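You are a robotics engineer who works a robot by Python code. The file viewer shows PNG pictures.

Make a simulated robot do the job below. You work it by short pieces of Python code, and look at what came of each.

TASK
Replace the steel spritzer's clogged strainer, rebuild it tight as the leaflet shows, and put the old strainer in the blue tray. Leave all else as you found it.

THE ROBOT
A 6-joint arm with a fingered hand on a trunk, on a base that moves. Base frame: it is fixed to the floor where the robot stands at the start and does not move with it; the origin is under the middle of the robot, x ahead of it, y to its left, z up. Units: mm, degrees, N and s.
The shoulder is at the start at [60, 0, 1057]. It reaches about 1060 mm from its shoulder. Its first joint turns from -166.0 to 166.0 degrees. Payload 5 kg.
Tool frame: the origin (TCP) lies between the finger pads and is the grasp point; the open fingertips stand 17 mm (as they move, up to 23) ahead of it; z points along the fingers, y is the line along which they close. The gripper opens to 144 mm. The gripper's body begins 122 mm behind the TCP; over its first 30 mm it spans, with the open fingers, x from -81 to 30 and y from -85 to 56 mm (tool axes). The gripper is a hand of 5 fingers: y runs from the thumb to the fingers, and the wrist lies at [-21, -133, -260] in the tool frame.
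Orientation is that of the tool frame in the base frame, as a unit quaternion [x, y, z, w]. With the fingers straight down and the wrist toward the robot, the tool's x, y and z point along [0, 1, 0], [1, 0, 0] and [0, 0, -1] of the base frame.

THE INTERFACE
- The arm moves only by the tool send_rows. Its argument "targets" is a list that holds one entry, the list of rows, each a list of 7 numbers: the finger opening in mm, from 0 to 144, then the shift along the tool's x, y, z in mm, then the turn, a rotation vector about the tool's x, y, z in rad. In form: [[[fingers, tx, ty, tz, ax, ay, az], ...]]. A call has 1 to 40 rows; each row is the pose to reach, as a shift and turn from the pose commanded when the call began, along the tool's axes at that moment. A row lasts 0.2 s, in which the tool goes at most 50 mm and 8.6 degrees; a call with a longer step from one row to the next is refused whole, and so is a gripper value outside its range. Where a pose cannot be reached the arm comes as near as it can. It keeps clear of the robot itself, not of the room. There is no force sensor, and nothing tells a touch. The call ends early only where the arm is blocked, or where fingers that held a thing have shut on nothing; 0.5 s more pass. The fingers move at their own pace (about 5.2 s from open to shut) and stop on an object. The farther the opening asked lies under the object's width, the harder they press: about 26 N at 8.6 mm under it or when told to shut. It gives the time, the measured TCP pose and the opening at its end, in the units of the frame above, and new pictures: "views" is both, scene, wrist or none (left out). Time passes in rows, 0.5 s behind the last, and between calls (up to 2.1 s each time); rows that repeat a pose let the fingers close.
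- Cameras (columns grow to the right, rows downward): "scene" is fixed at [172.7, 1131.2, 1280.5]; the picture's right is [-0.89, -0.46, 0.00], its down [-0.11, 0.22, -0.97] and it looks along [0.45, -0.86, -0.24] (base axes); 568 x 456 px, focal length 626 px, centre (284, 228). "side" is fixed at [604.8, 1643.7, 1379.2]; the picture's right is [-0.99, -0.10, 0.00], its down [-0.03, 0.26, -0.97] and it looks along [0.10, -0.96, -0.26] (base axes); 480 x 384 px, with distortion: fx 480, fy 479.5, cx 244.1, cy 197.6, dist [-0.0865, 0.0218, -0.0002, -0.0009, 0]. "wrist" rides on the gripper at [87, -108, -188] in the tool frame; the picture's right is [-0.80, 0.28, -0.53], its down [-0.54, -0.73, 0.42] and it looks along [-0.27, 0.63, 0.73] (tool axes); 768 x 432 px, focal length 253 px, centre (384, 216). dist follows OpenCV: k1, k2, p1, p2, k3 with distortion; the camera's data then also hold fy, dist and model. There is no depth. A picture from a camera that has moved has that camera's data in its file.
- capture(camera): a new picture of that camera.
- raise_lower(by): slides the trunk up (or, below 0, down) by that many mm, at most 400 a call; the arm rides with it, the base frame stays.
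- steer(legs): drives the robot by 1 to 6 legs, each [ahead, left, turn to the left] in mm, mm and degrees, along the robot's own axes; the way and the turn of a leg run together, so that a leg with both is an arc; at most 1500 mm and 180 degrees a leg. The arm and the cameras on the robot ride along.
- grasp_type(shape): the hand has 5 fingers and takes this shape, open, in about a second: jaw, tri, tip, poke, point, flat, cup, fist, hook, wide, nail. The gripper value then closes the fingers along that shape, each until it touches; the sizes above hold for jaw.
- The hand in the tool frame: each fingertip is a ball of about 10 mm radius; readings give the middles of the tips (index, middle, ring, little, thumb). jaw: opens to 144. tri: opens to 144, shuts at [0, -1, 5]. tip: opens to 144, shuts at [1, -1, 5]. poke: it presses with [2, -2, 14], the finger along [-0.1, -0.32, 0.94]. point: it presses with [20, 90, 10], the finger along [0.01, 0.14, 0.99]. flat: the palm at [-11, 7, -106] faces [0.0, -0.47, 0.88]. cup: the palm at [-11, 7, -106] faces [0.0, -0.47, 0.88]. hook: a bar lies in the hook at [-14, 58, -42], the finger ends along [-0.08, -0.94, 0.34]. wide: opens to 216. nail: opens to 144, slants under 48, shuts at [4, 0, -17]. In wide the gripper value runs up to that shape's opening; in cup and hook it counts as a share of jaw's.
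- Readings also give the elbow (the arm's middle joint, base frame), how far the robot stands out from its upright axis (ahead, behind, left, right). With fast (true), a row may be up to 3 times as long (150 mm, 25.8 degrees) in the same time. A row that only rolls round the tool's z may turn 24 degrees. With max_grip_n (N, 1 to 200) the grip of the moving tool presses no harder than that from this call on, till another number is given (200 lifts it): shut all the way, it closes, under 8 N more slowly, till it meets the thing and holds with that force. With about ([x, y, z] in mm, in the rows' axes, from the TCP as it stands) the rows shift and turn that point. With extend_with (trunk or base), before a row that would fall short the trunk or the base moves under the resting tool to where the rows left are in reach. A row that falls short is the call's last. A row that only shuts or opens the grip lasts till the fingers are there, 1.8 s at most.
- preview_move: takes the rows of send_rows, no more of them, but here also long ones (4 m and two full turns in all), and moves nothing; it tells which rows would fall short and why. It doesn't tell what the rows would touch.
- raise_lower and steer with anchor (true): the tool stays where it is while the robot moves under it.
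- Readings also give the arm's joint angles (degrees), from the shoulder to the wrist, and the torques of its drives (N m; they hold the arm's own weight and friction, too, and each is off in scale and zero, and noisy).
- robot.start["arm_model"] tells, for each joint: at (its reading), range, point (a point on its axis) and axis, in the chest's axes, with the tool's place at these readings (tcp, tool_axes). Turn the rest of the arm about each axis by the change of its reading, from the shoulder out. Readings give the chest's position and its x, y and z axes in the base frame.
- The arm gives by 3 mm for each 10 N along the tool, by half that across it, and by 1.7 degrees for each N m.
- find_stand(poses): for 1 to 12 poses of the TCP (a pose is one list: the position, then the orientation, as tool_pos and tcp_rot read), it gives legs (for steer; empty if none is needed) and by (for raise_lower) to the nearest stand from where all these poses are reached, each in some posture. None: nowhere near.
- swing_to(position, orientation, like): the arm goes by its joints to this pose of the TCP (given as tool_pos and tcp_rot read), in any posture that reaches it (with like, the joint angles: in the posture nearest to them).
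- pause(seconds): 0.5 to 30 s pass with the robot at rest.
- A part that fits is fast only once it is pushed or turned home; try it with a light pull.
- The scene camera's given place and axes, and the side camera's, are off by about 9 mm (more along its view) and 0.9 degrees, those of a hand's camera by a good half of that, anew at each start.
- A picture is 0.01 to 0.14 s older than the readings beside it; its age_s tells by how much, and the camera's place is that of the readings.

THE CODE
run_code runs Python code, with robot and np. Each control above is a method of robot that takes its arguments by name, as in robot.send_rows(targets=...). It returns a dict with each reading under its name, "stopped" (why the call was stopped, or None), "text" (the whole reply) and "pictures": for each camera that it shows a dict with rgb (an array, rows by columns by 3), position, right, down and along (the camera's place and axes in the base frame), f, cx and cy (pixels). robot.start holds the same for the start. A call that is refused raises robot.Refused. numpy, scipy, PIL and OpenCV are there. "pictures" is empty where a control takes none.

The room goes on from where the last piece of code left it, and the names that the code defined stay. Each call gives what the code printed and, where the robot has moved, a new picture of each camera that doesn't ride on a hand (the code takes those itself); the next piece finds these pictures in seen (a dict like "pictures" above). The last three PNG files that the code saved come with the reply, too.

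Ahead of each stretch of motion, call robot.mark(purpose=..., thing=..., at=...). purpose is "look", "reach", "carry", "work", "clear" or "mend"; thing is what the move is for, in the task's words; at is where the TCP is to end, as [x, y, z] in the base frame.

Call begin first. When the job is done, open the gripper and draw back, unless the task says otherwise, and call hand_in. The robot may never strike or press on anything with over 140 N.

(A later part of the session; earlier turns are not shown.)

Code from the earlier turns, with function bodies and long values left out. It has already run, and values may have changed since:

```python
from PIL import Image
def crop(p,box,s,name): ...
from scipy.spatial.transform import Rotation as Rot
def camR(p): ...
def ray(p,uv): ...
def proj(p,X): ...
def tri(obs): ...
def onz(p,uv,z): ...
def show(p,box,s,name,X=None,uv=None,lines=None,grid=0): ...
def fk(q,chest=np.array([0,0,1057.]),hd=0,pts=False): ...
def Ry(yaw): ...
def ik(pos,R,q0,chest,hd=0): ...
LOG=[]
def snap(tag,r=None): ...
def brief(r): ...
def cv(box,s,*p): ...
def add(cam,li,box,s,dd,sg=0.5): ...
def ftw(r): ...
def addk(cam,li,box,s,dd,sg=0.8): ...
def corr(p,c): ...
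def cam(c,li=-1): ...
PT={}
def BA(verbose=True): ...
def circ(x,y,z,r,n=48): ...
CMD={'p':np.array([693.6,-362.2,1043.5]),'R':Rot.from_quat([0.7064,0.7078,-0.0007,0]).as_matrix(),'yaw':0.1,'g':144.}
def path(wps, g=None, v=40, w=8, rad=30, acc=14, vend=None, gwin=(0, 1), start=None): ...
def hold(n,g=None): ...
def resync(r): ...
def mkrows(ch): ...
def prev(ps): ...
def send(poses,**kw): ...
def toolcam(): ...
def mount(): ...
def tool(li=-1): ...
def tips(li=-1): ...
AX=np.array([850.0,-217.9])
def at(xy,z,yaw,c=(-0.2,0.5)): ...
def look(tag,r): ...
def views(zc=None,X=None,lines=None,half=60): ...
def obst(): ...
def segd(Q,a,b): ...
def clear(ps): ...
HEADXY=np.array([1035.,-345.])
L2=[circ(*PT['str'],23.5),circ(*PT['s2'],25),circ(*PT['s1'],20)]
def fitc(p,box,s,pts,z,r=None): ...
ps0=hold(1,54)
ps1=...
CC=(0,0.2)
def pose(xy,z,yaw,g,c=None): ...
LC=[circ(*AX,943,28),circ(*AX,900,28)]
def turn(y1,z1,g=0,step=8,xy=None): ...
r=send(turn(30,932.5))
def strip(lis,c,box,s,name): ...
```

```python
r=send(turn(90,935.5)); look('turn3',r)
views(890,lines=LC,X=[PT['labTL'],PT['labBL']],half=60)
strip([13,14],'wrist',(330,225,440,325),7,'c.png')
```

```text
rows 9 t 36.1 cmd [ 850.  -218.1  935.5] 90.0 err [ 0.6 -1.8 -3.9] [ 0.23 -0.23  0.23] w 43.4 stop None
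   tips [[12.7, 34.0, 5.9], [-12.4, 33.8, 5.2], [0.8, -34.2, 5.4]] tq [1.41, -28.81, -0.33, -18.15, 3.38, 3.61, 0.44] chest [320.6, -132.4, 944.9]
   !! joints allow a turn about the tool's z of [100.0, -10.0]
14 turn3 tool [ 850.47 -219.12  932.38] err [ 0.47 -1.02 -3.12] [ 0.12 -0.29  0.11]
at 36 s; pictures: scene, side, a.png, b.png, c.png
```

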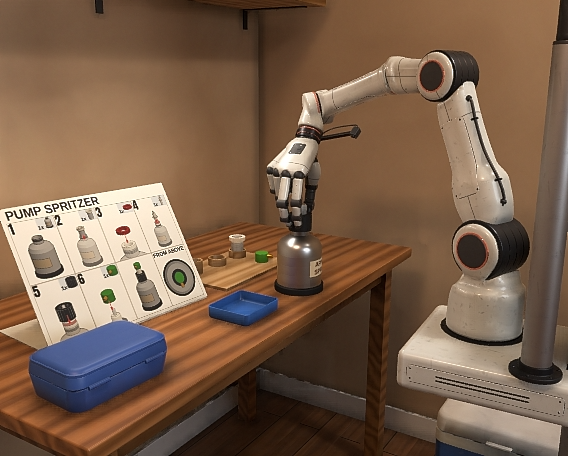

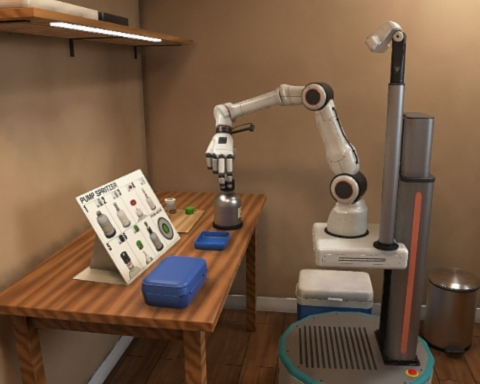

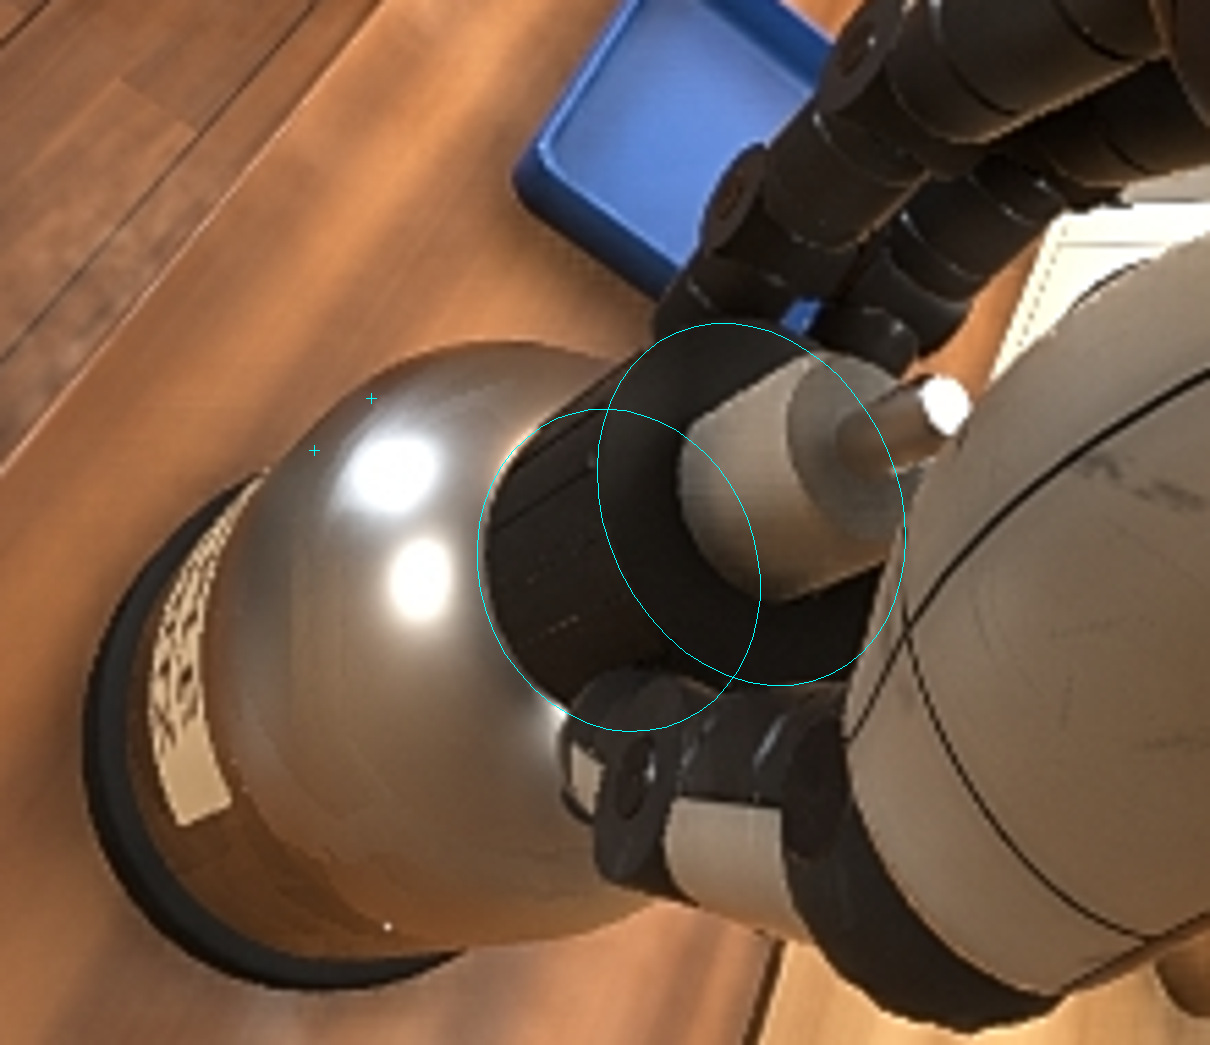

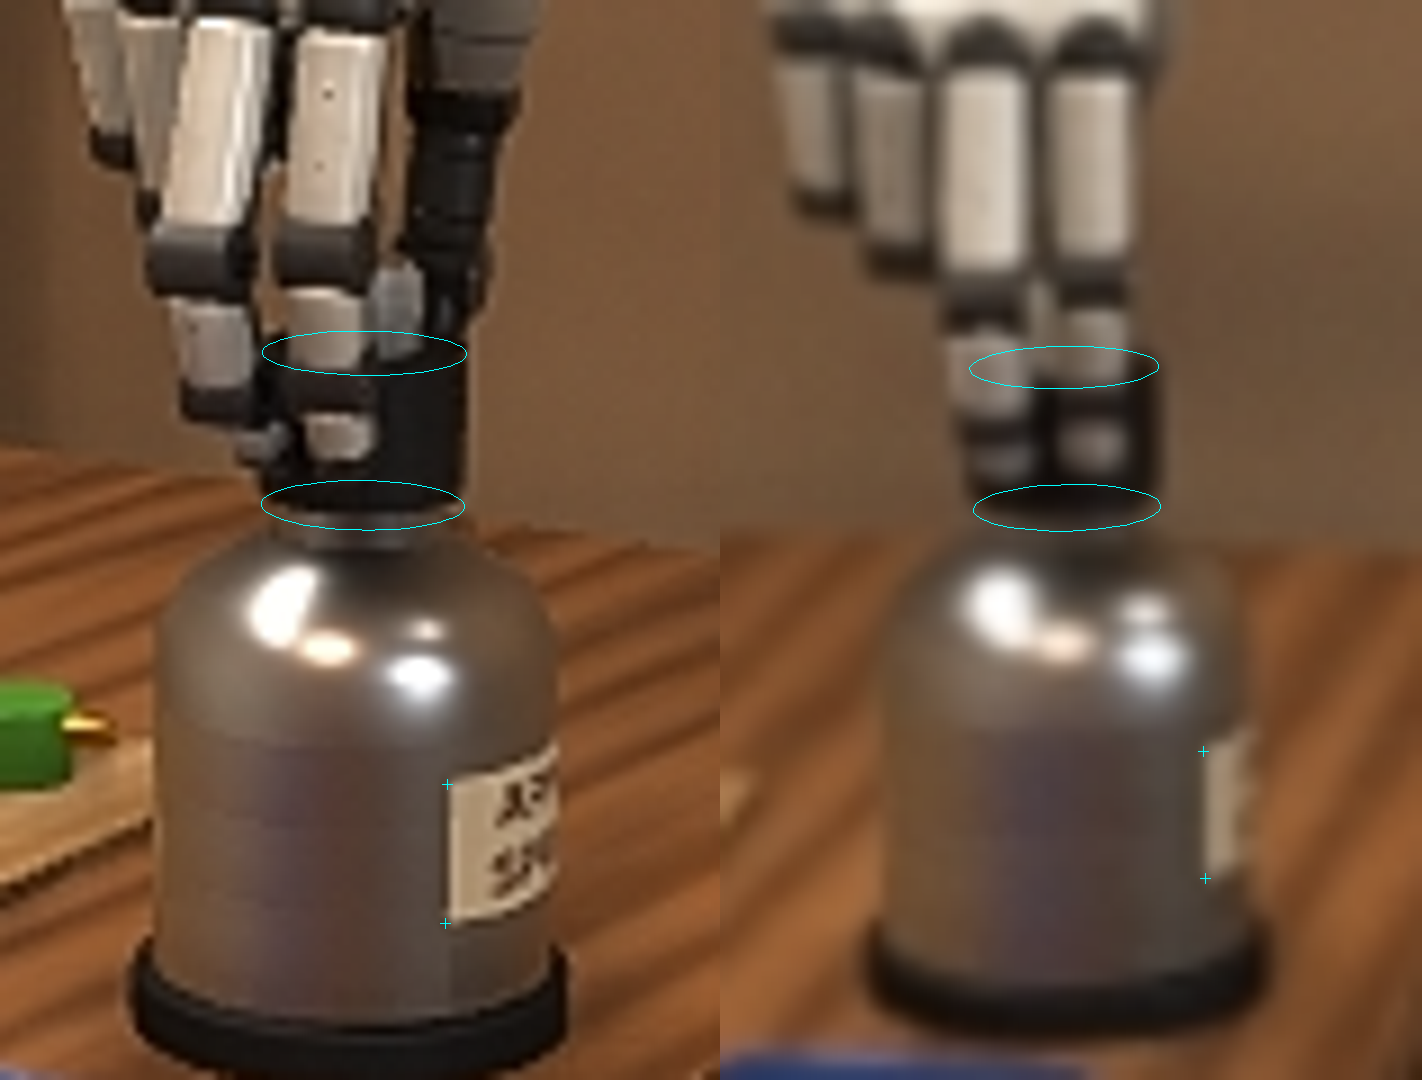

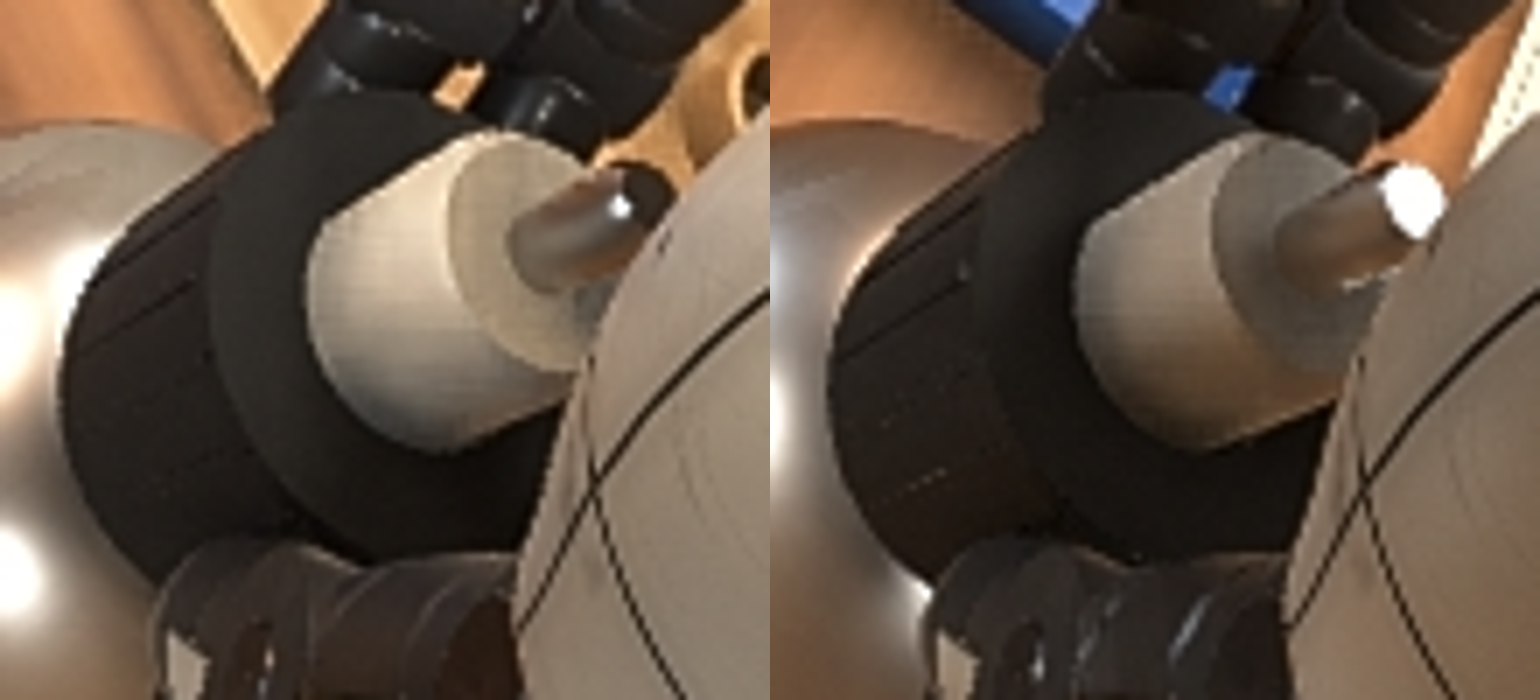

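```python
robot.mark(purpose='reach',thing='spritzer collar',at=[850,-218,932])
P0=np.array([AX[0]+0.3,AX[1]-0.2,932.3])
def roll(P0,y0,y1,g,step=16):
    n=int(np.ceil(abs(y1-y0)/step))+2; wv=np.ones(n);wv[0]=wv[-1]=.3;wv[1]=wv[-2]=.7; t=np.cumsum(wv)/wv.sum()
    return [(P0.copy(),y0+(y1-y0)*k,g) for k in t]
r=send([(P0,90,0),(P0,90,72)]); look('rel1',r)
if r['gripper_width']>56:
    r=send(roll(P0,90,-130,72)); look('back1',r)
views(890,lines=[circ(*AX,946,28),circ(*AX,903,28),circ(*AX,754,62)],X=[PT['labTL'],PT['labBL']],half=60)
```

```text
rows 2 t 37.9 cmd [ 850.3 -218.1  932.3] 90 err [-0.1 -1.9 -0.2] [0.   0.   0.11] w 71.5 stop None
   tips [[13.2, 46.4, 5.8], [-13.5, 47.1, 5.6], [-0.1, -46.7, 4.9]] tq [1.0, -22.38, -0.62, -14.16, 2.11, 1.87, 0.18] chest [319.9, -132.3, 944.9]
   !! joints allow a turn about the tool's z of [90.0, -10.0]
15 rel1 tool [ 850.21 -217.15  932.83] err [-0.09  0.95  0.53] [ 0.01 -0.21  0.18]
Traceback (most recent call last):
  File "code29", line 9, in <module>
    r=send(roll(P0,90,-130,72)); look('back1',r)
  File "code16", line 6, in send
    if 'would fall short' in x: raise RuntimeError(x['text'])
                                ^^^^^^^^^^^^^^^^^^^^^^^^^^^^^
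RuntimeError: would fall short: row 13, 14, 15, 16 (row 13: joint 6 at its end (1 is at the shoulder); short by 1.0 mm and 154.0 degrees; another posture of the arm reaches the last pose; with extend_with the robot looks for a place from which the rows are in reach)
fingertips at the last pose, as now bent (base frame): [[831.0, -262.0, 926.0], [811.0, -246.0, 926.0], [828.0, -189.0, 1013.0], [817.0, -177.0, 1022.0], [880.0, -183.0, 927.0]]
at 38 s; pictures: scene, side
```

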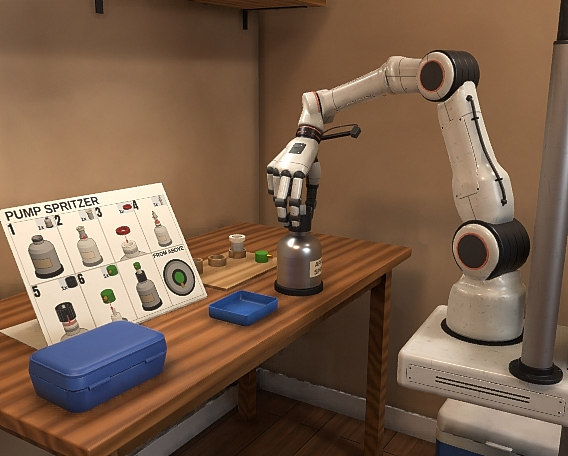

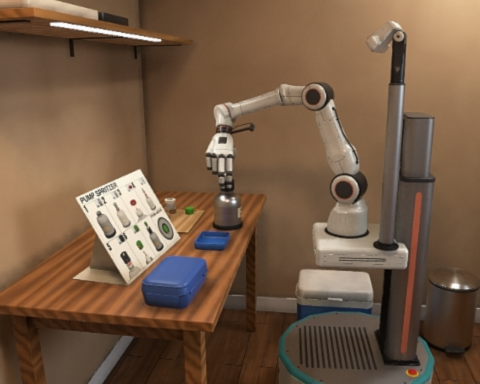

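```python
def mkrows(ch):
    rows=[];last=np.zeros(3)
    for q in ch:
        rv=Rot.from_matrix(CMD['R'].T@(q[3] if len(q)>3 else Ry(q[1]))).as_rotvec(); a=np.linalg.norm(rv)
        if a>1e-6:
            alt=rv/a*(a-2*np.pi)
            if np.linalg.norm(alt-last)<np.linalg.norm(rv-last): rv=alt
        last=rv; rows.append([float(q[2])]+[round(float(u),4) for u in CMD['R'].T@(np.array(q[0])-CMD['p'])]+[round(float(u),7) for u in rv])
    return rows
r=send(roll(P0,90,-130,72,step=12)); look('back1',r)
views(890,lines=[circ(*AX,946,28),circ(*AX,903,28),circ(*AX,754,62)],X=[PT['labTL'],PT['labBL']],half=60)
```

```text
rows 21 t 42.6 cmd [ 850.3 -218.1  932.3] -130.0 err [-0.1 -1.1  1.2] [ 0.18 -0.19 -0.13] w 71.5 stop None
   tips [[13.2, 46.4, 5.8], [-13.5, 47.1, 5.6], [-0.1, -46.7, 4.9]] tq [1.29, -21.73, -0.28, -14.03, -1.74, 0.2, 0.15] chest [320.0, -131.9, 944.9]
   !! joints allow a turn about the tool's z of [110.0, -110.0]
16 back1 tool [ 849.23 -217.73  933.64] err [-1.07  0.37  1.34] [ 0.12 -0.09 -0.14]
at 43 s; pictures: scene, side, a.png, b.png
```

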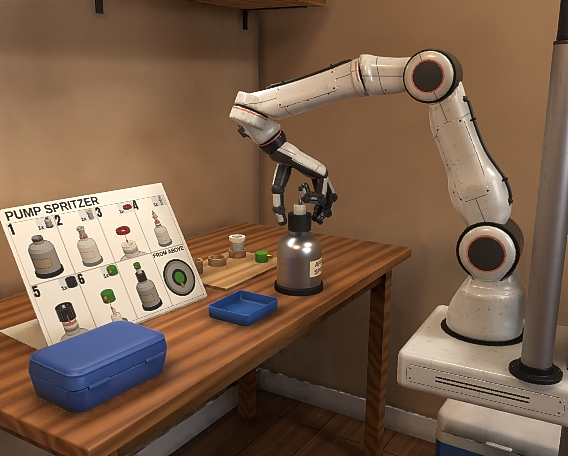

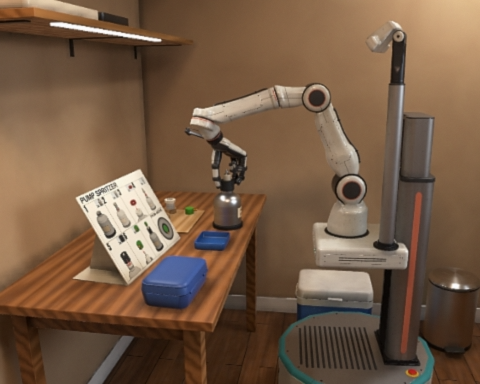

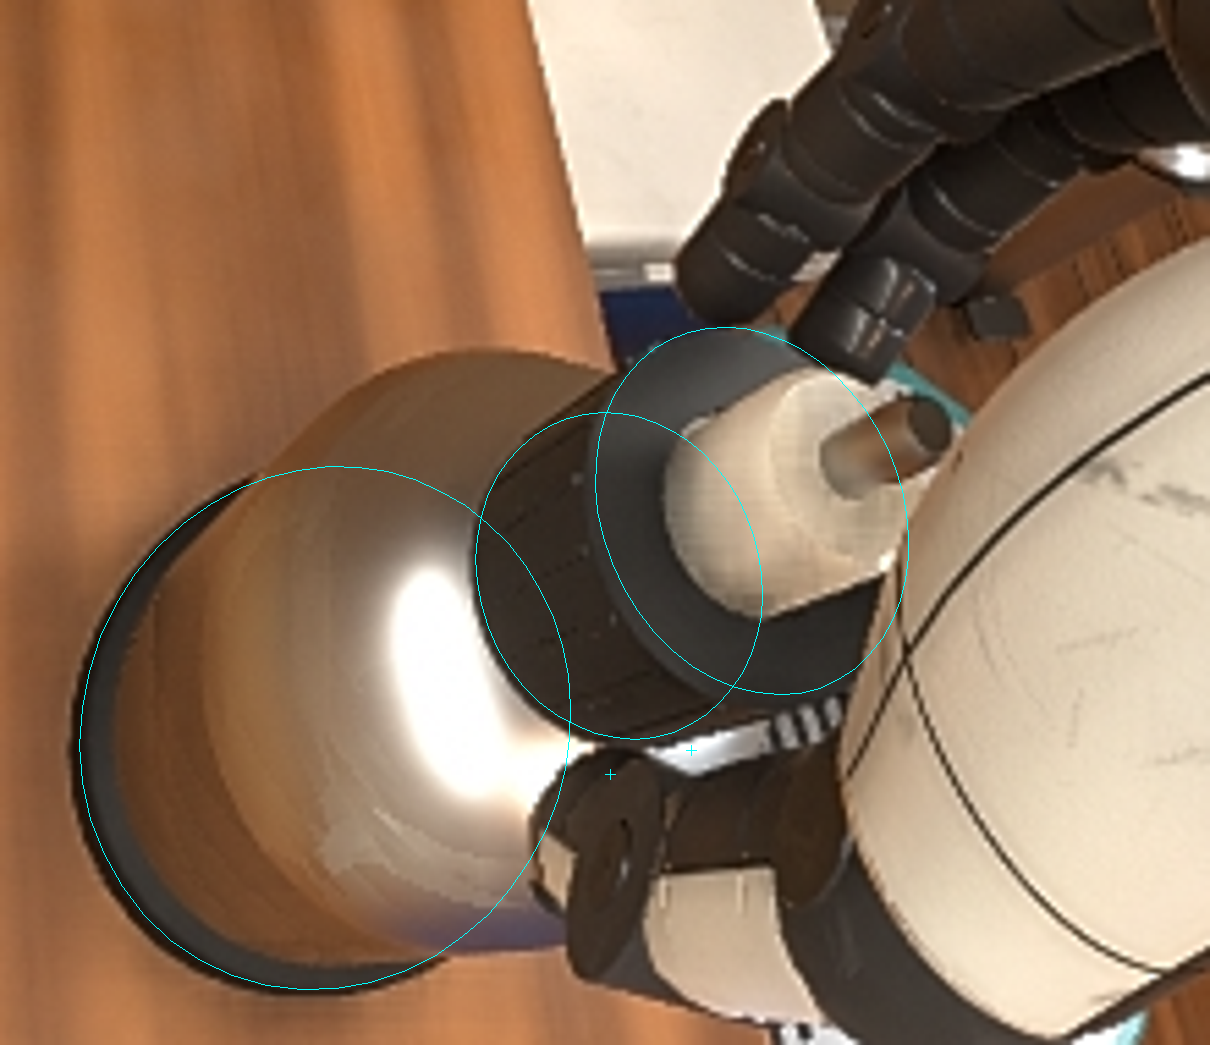

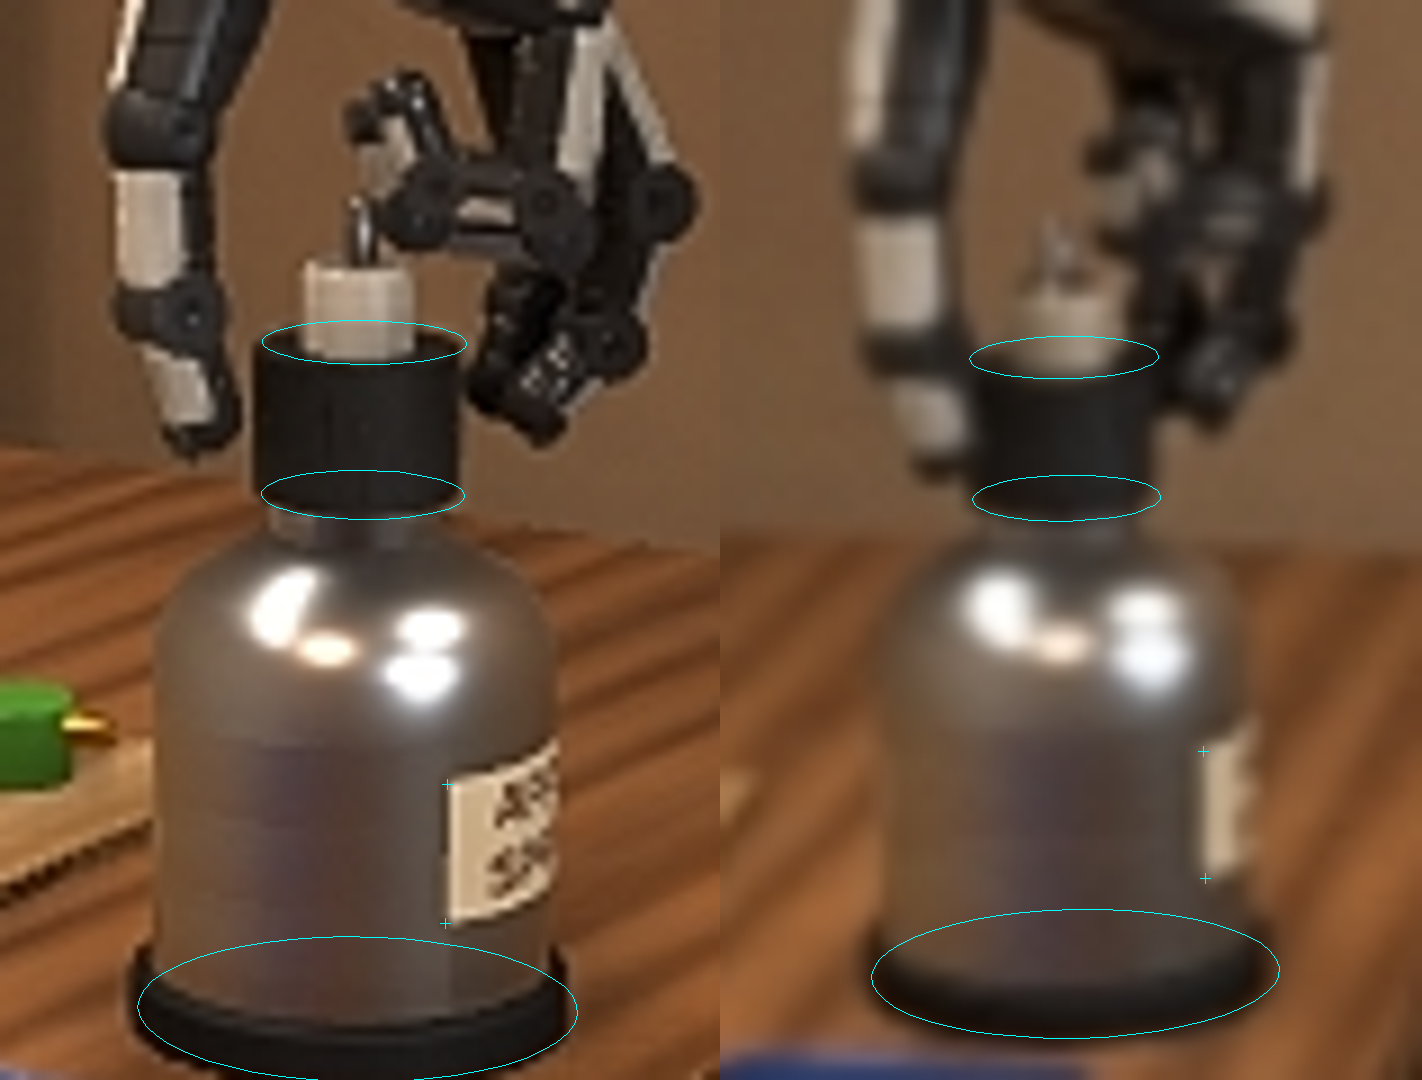

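```python
AX=np.array([851.6,-217.0])
r=send([pose(AX,931.5,-130,72)]+[pose(AX,931.5,-130,0)]*2); look('grip2',r)
robot.mark(purpose='work',thing='spritzer collar',at=[851,-217,935])
r=send(turn(-40,934.0)); look('turn4',r)
LC=[circ(*AX,946,28),circ(*AX,903,28)]
views(890,lines=LC,X=[PT['labTL'],PT['labBL']],half=60)
```

```text
rows 3 t 44.6 cmd [ 851.73 -216.85  931.5 ] -130 err [-1.63 -1.05 -0.5 ] [ 0.22 -0.08  0.01] w 46.0 stop None
   tips [[12.3, 32.7, 7.0], [-12.2, 33.7, 5.3], [0.1, -37.2, 4.2]] tq [1.13, -22.85, -0.18, -14.55, -1.82, -0.09, 0.24] chest [320.0, -131.9, 944.9]
   !! joints allow a turn about the tool's z of [110.0, -110.0]
17 grip2 tool [ 849.53 -217.97  931.01] err [-2.2  -1.12 -0.49] [ 0.17 -0.05  0.06]
rows 13 t 47.6 cmd [ 851.45 -216.87  934.  ] -40.0 err [-1.25 -1.63 -1.3 ] [-0.41  0.06  0.41] w 46.0 stop None
   tips [[12.3, 32.7, 7.0], [-12.2, 33.7, 5.3], [1.2, -35.7, 4.4]] tq [-1.21, -14.88, -0.33, -18.85, -0.43, -1.92, 0.36] chest [321.0, -131.8, 944.4]
   !! joints allow a turn about the tool's z of [200.0, -20.0]
18 turn4 tool [ 850.37 -219.03  932.03] err [-1.08 -2.16 -1.97] [-0.4   0.13  0.42]
at 48 s; pictures: scene, side, a.png, b.png
```

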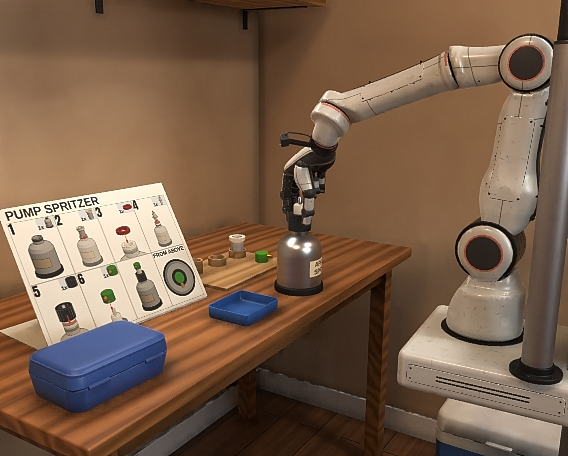

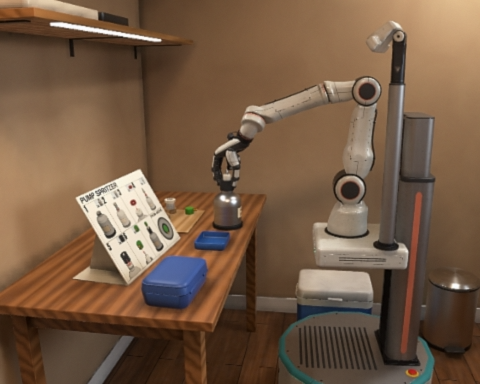

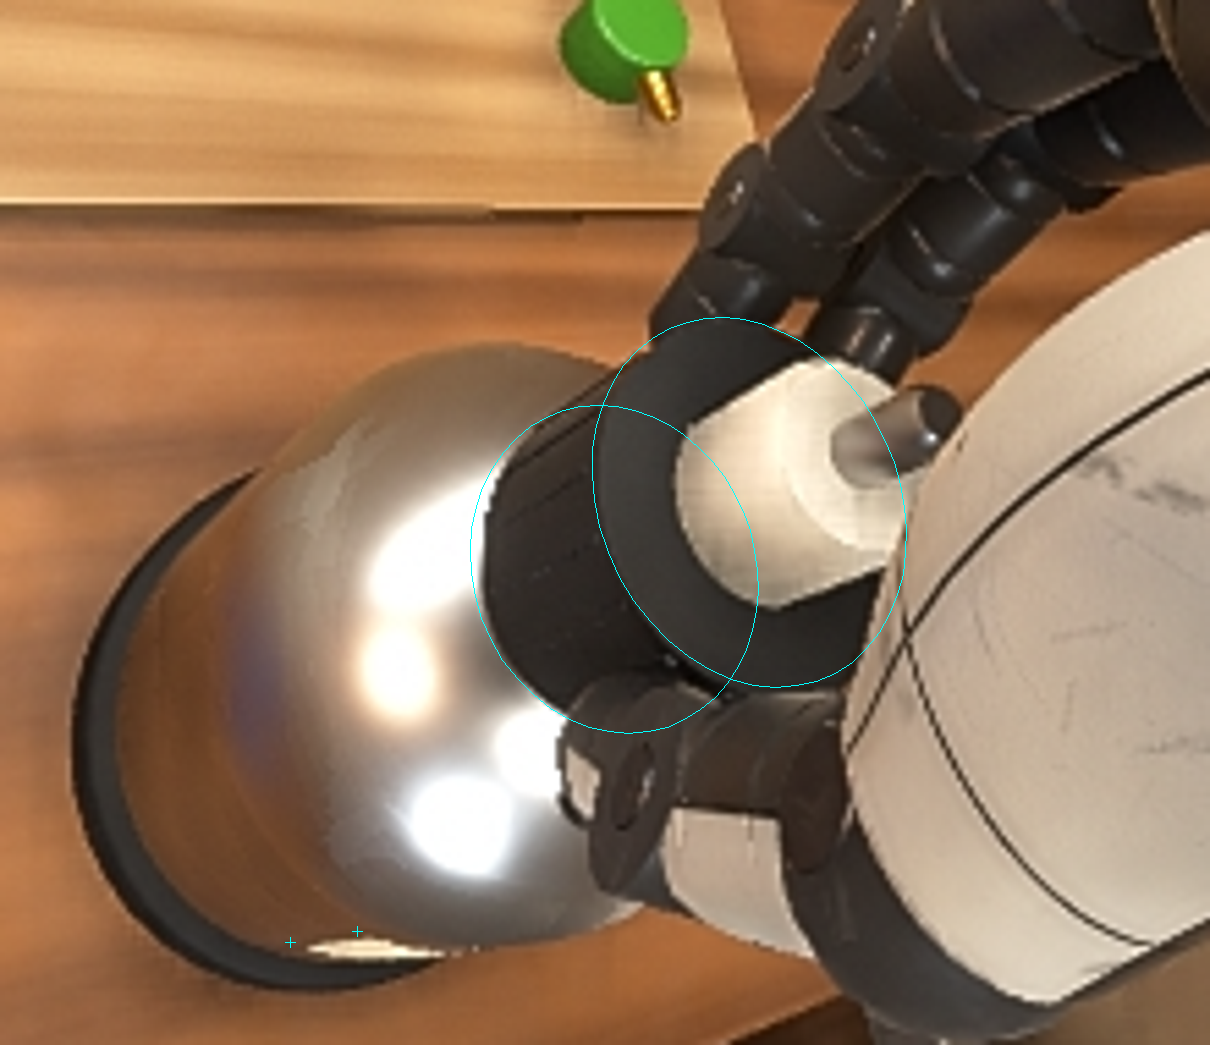

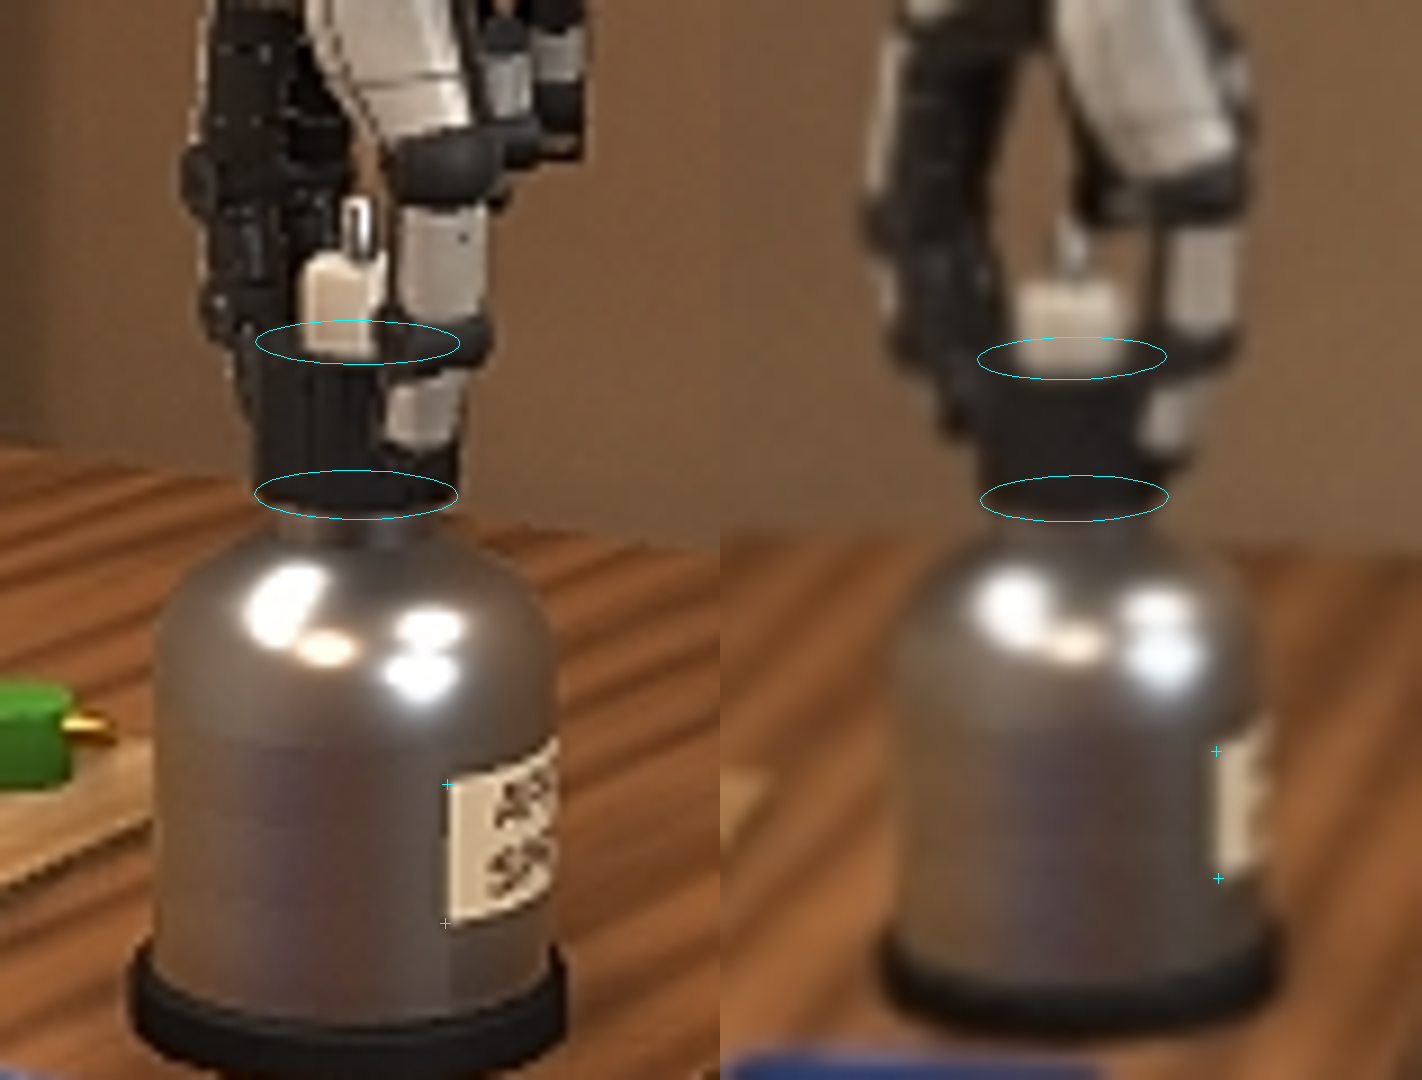

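```python
AX=np.array([851.3,-217.6])
r=send(turn(30,936.0)); look('turn5',r)
views(890,lines=LC,X=[PT['labTL'],PT['labBL']],half=60)
```

```text
rows 10 t 50.0 cmd [ 851.13 -217.7   936.  ] 30.0 err [ 0.57 -1.9  -2.3 ] [-0.27 -0.24  0.16] w 45.9 stop None
   tips [[13.0, 33.6, 5.2], [-12.2, 33.7, 5.3], [1.2, -35.7, 4.4]] tq [1.08, -19.04, -0.25, -19.38, 2.18, 0.81, 0.36] chest [320.7, -131.9, 945.9]
   !! joints allow a turn about the tool's z of [40.0, -70.0]
19 turn5 tool [ 852.25 -219.38  933.6 ] err [ 1.12 -1.68 -2.4 ] [-0.16 -0.21  0.21]
at 50 s; pictures: scene, side, a.png, b.png
```

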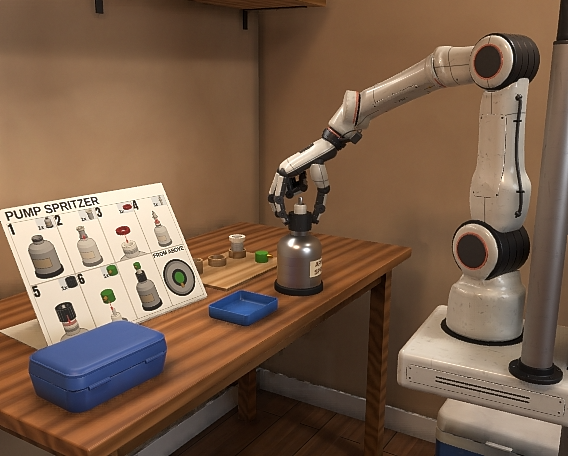

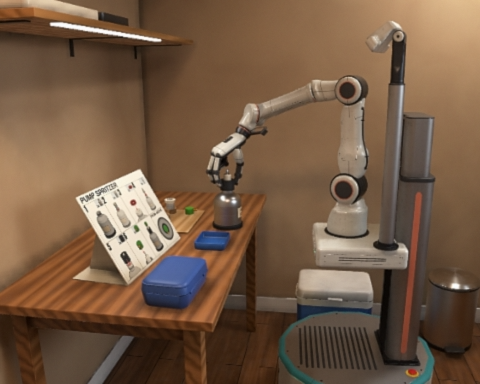

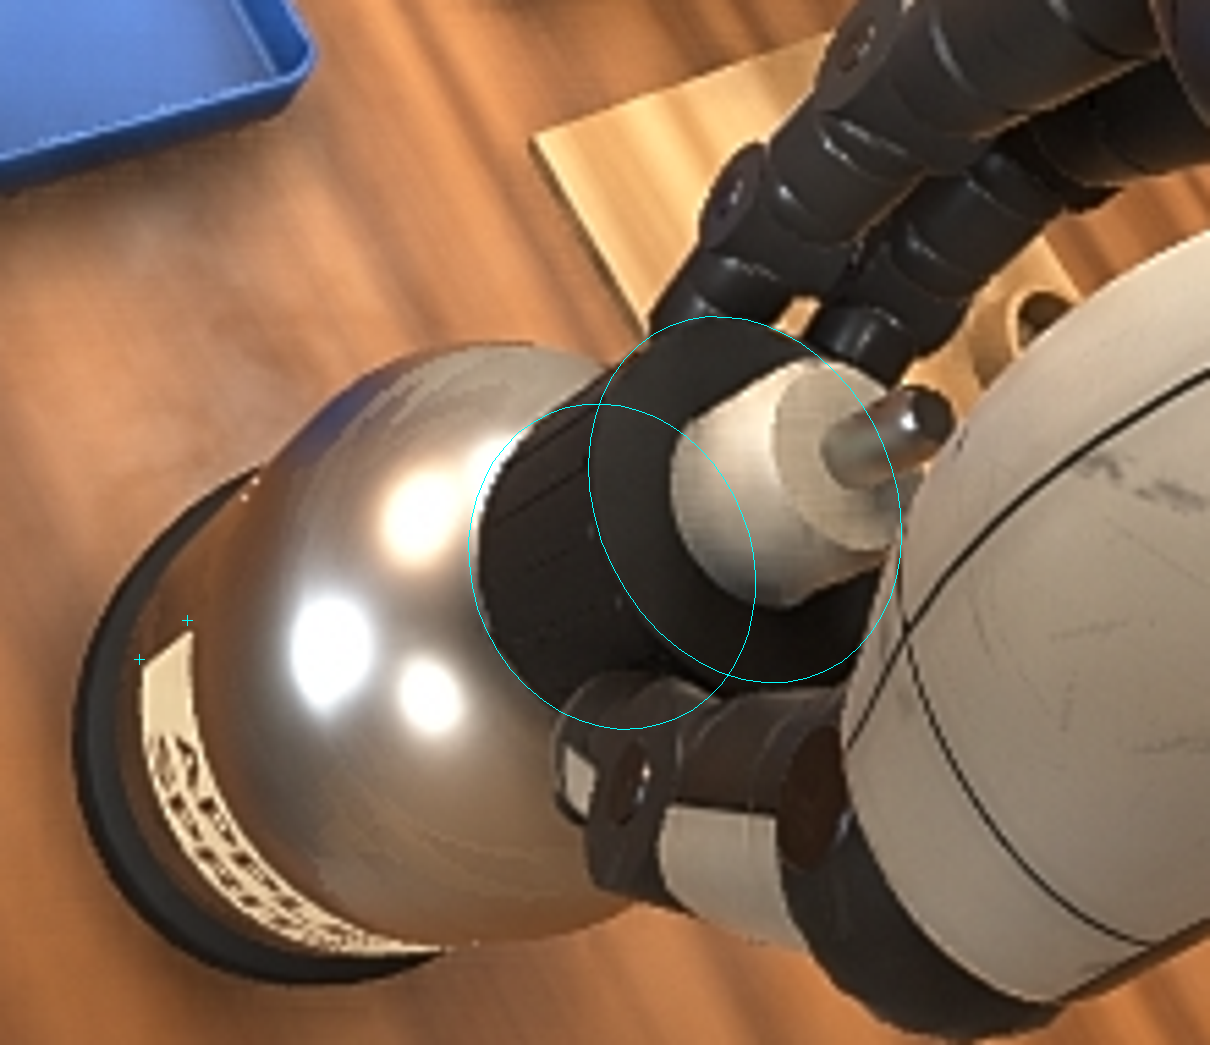

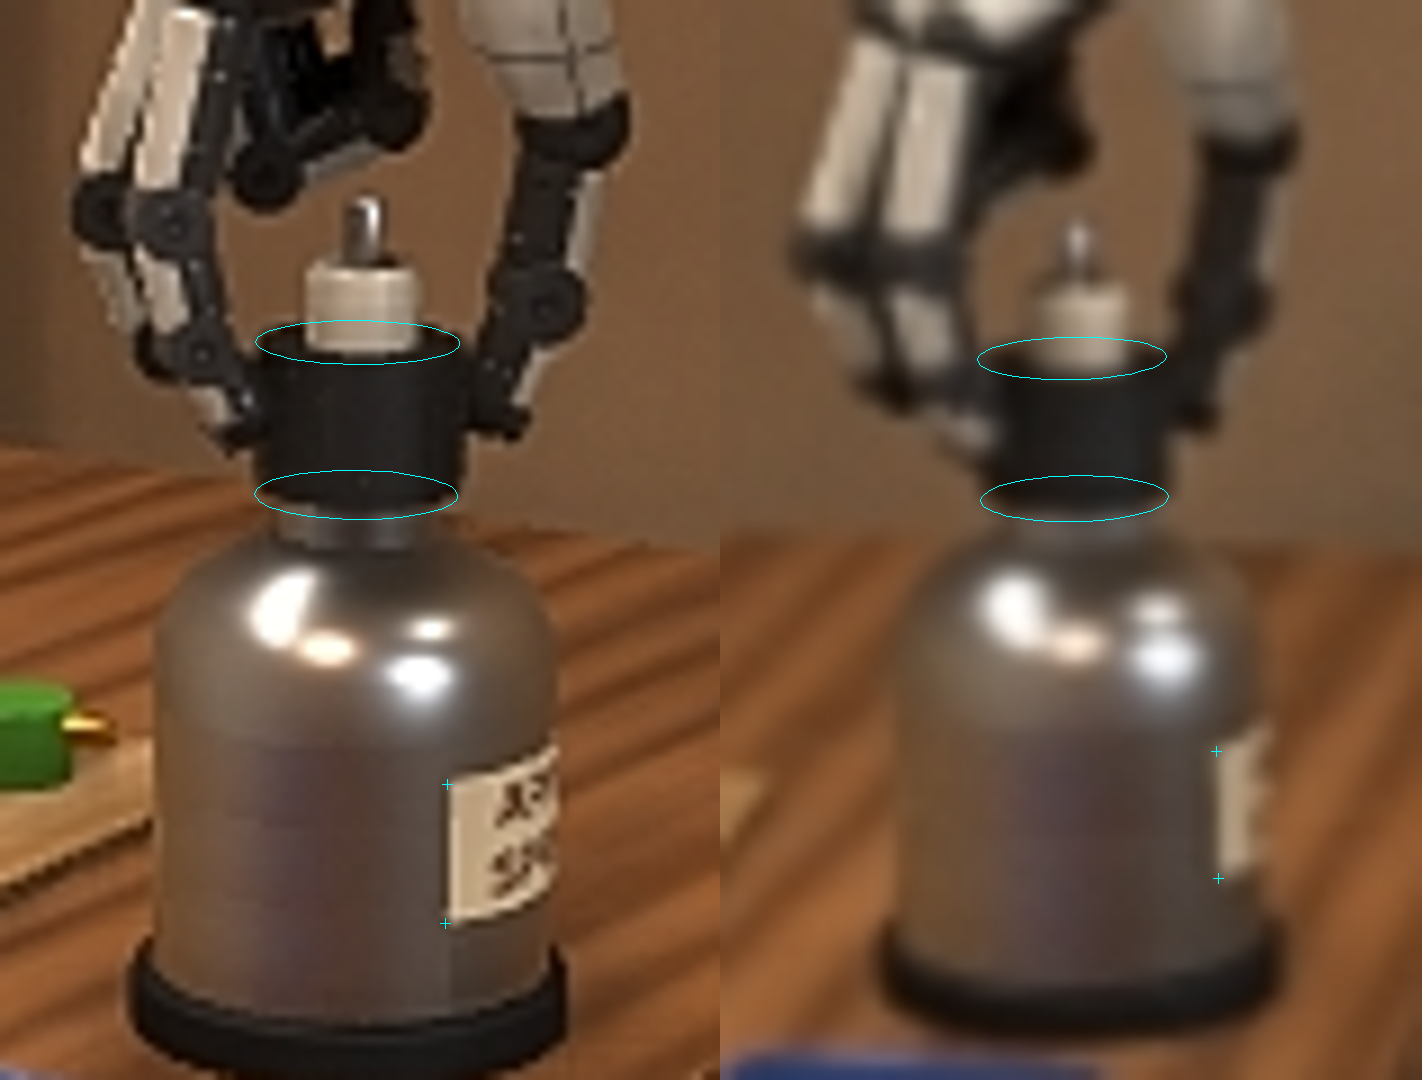

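```python
r=send(turn(92,936.5)); look('turn6',r)
views(890,lines=LC,X=[PT['labTL'],PT['labBL']],half=60)
```

```text
rows 9 t 52.4 cmd [ 851.31 -217.8   936.5 ] 92.0 err [ 0.19 -1.1  -2.7 ] [ 0.12 -0.11  0.41] w 45.3 stop None
   tips [[13.0, 33.6, 5.2], [-12.2, 33.7, 5.3], [1.2, -35.7, 4.4]] tq [2.87, -26.85, -0.25, -17.24, 2.12, 2.25, 0.29] chest [320.8, -131.8, 945.9]
   !! joints allow a turn about the tool's z of [100.0, -10.0]
20 turn6 tool [ 851.76 -217.15  934.31] err [ 0.45  0.65 -2.19] [ 0.22 -0.1   0.33]
at 52 s; pictures: scene, side, a.png, b.png
```

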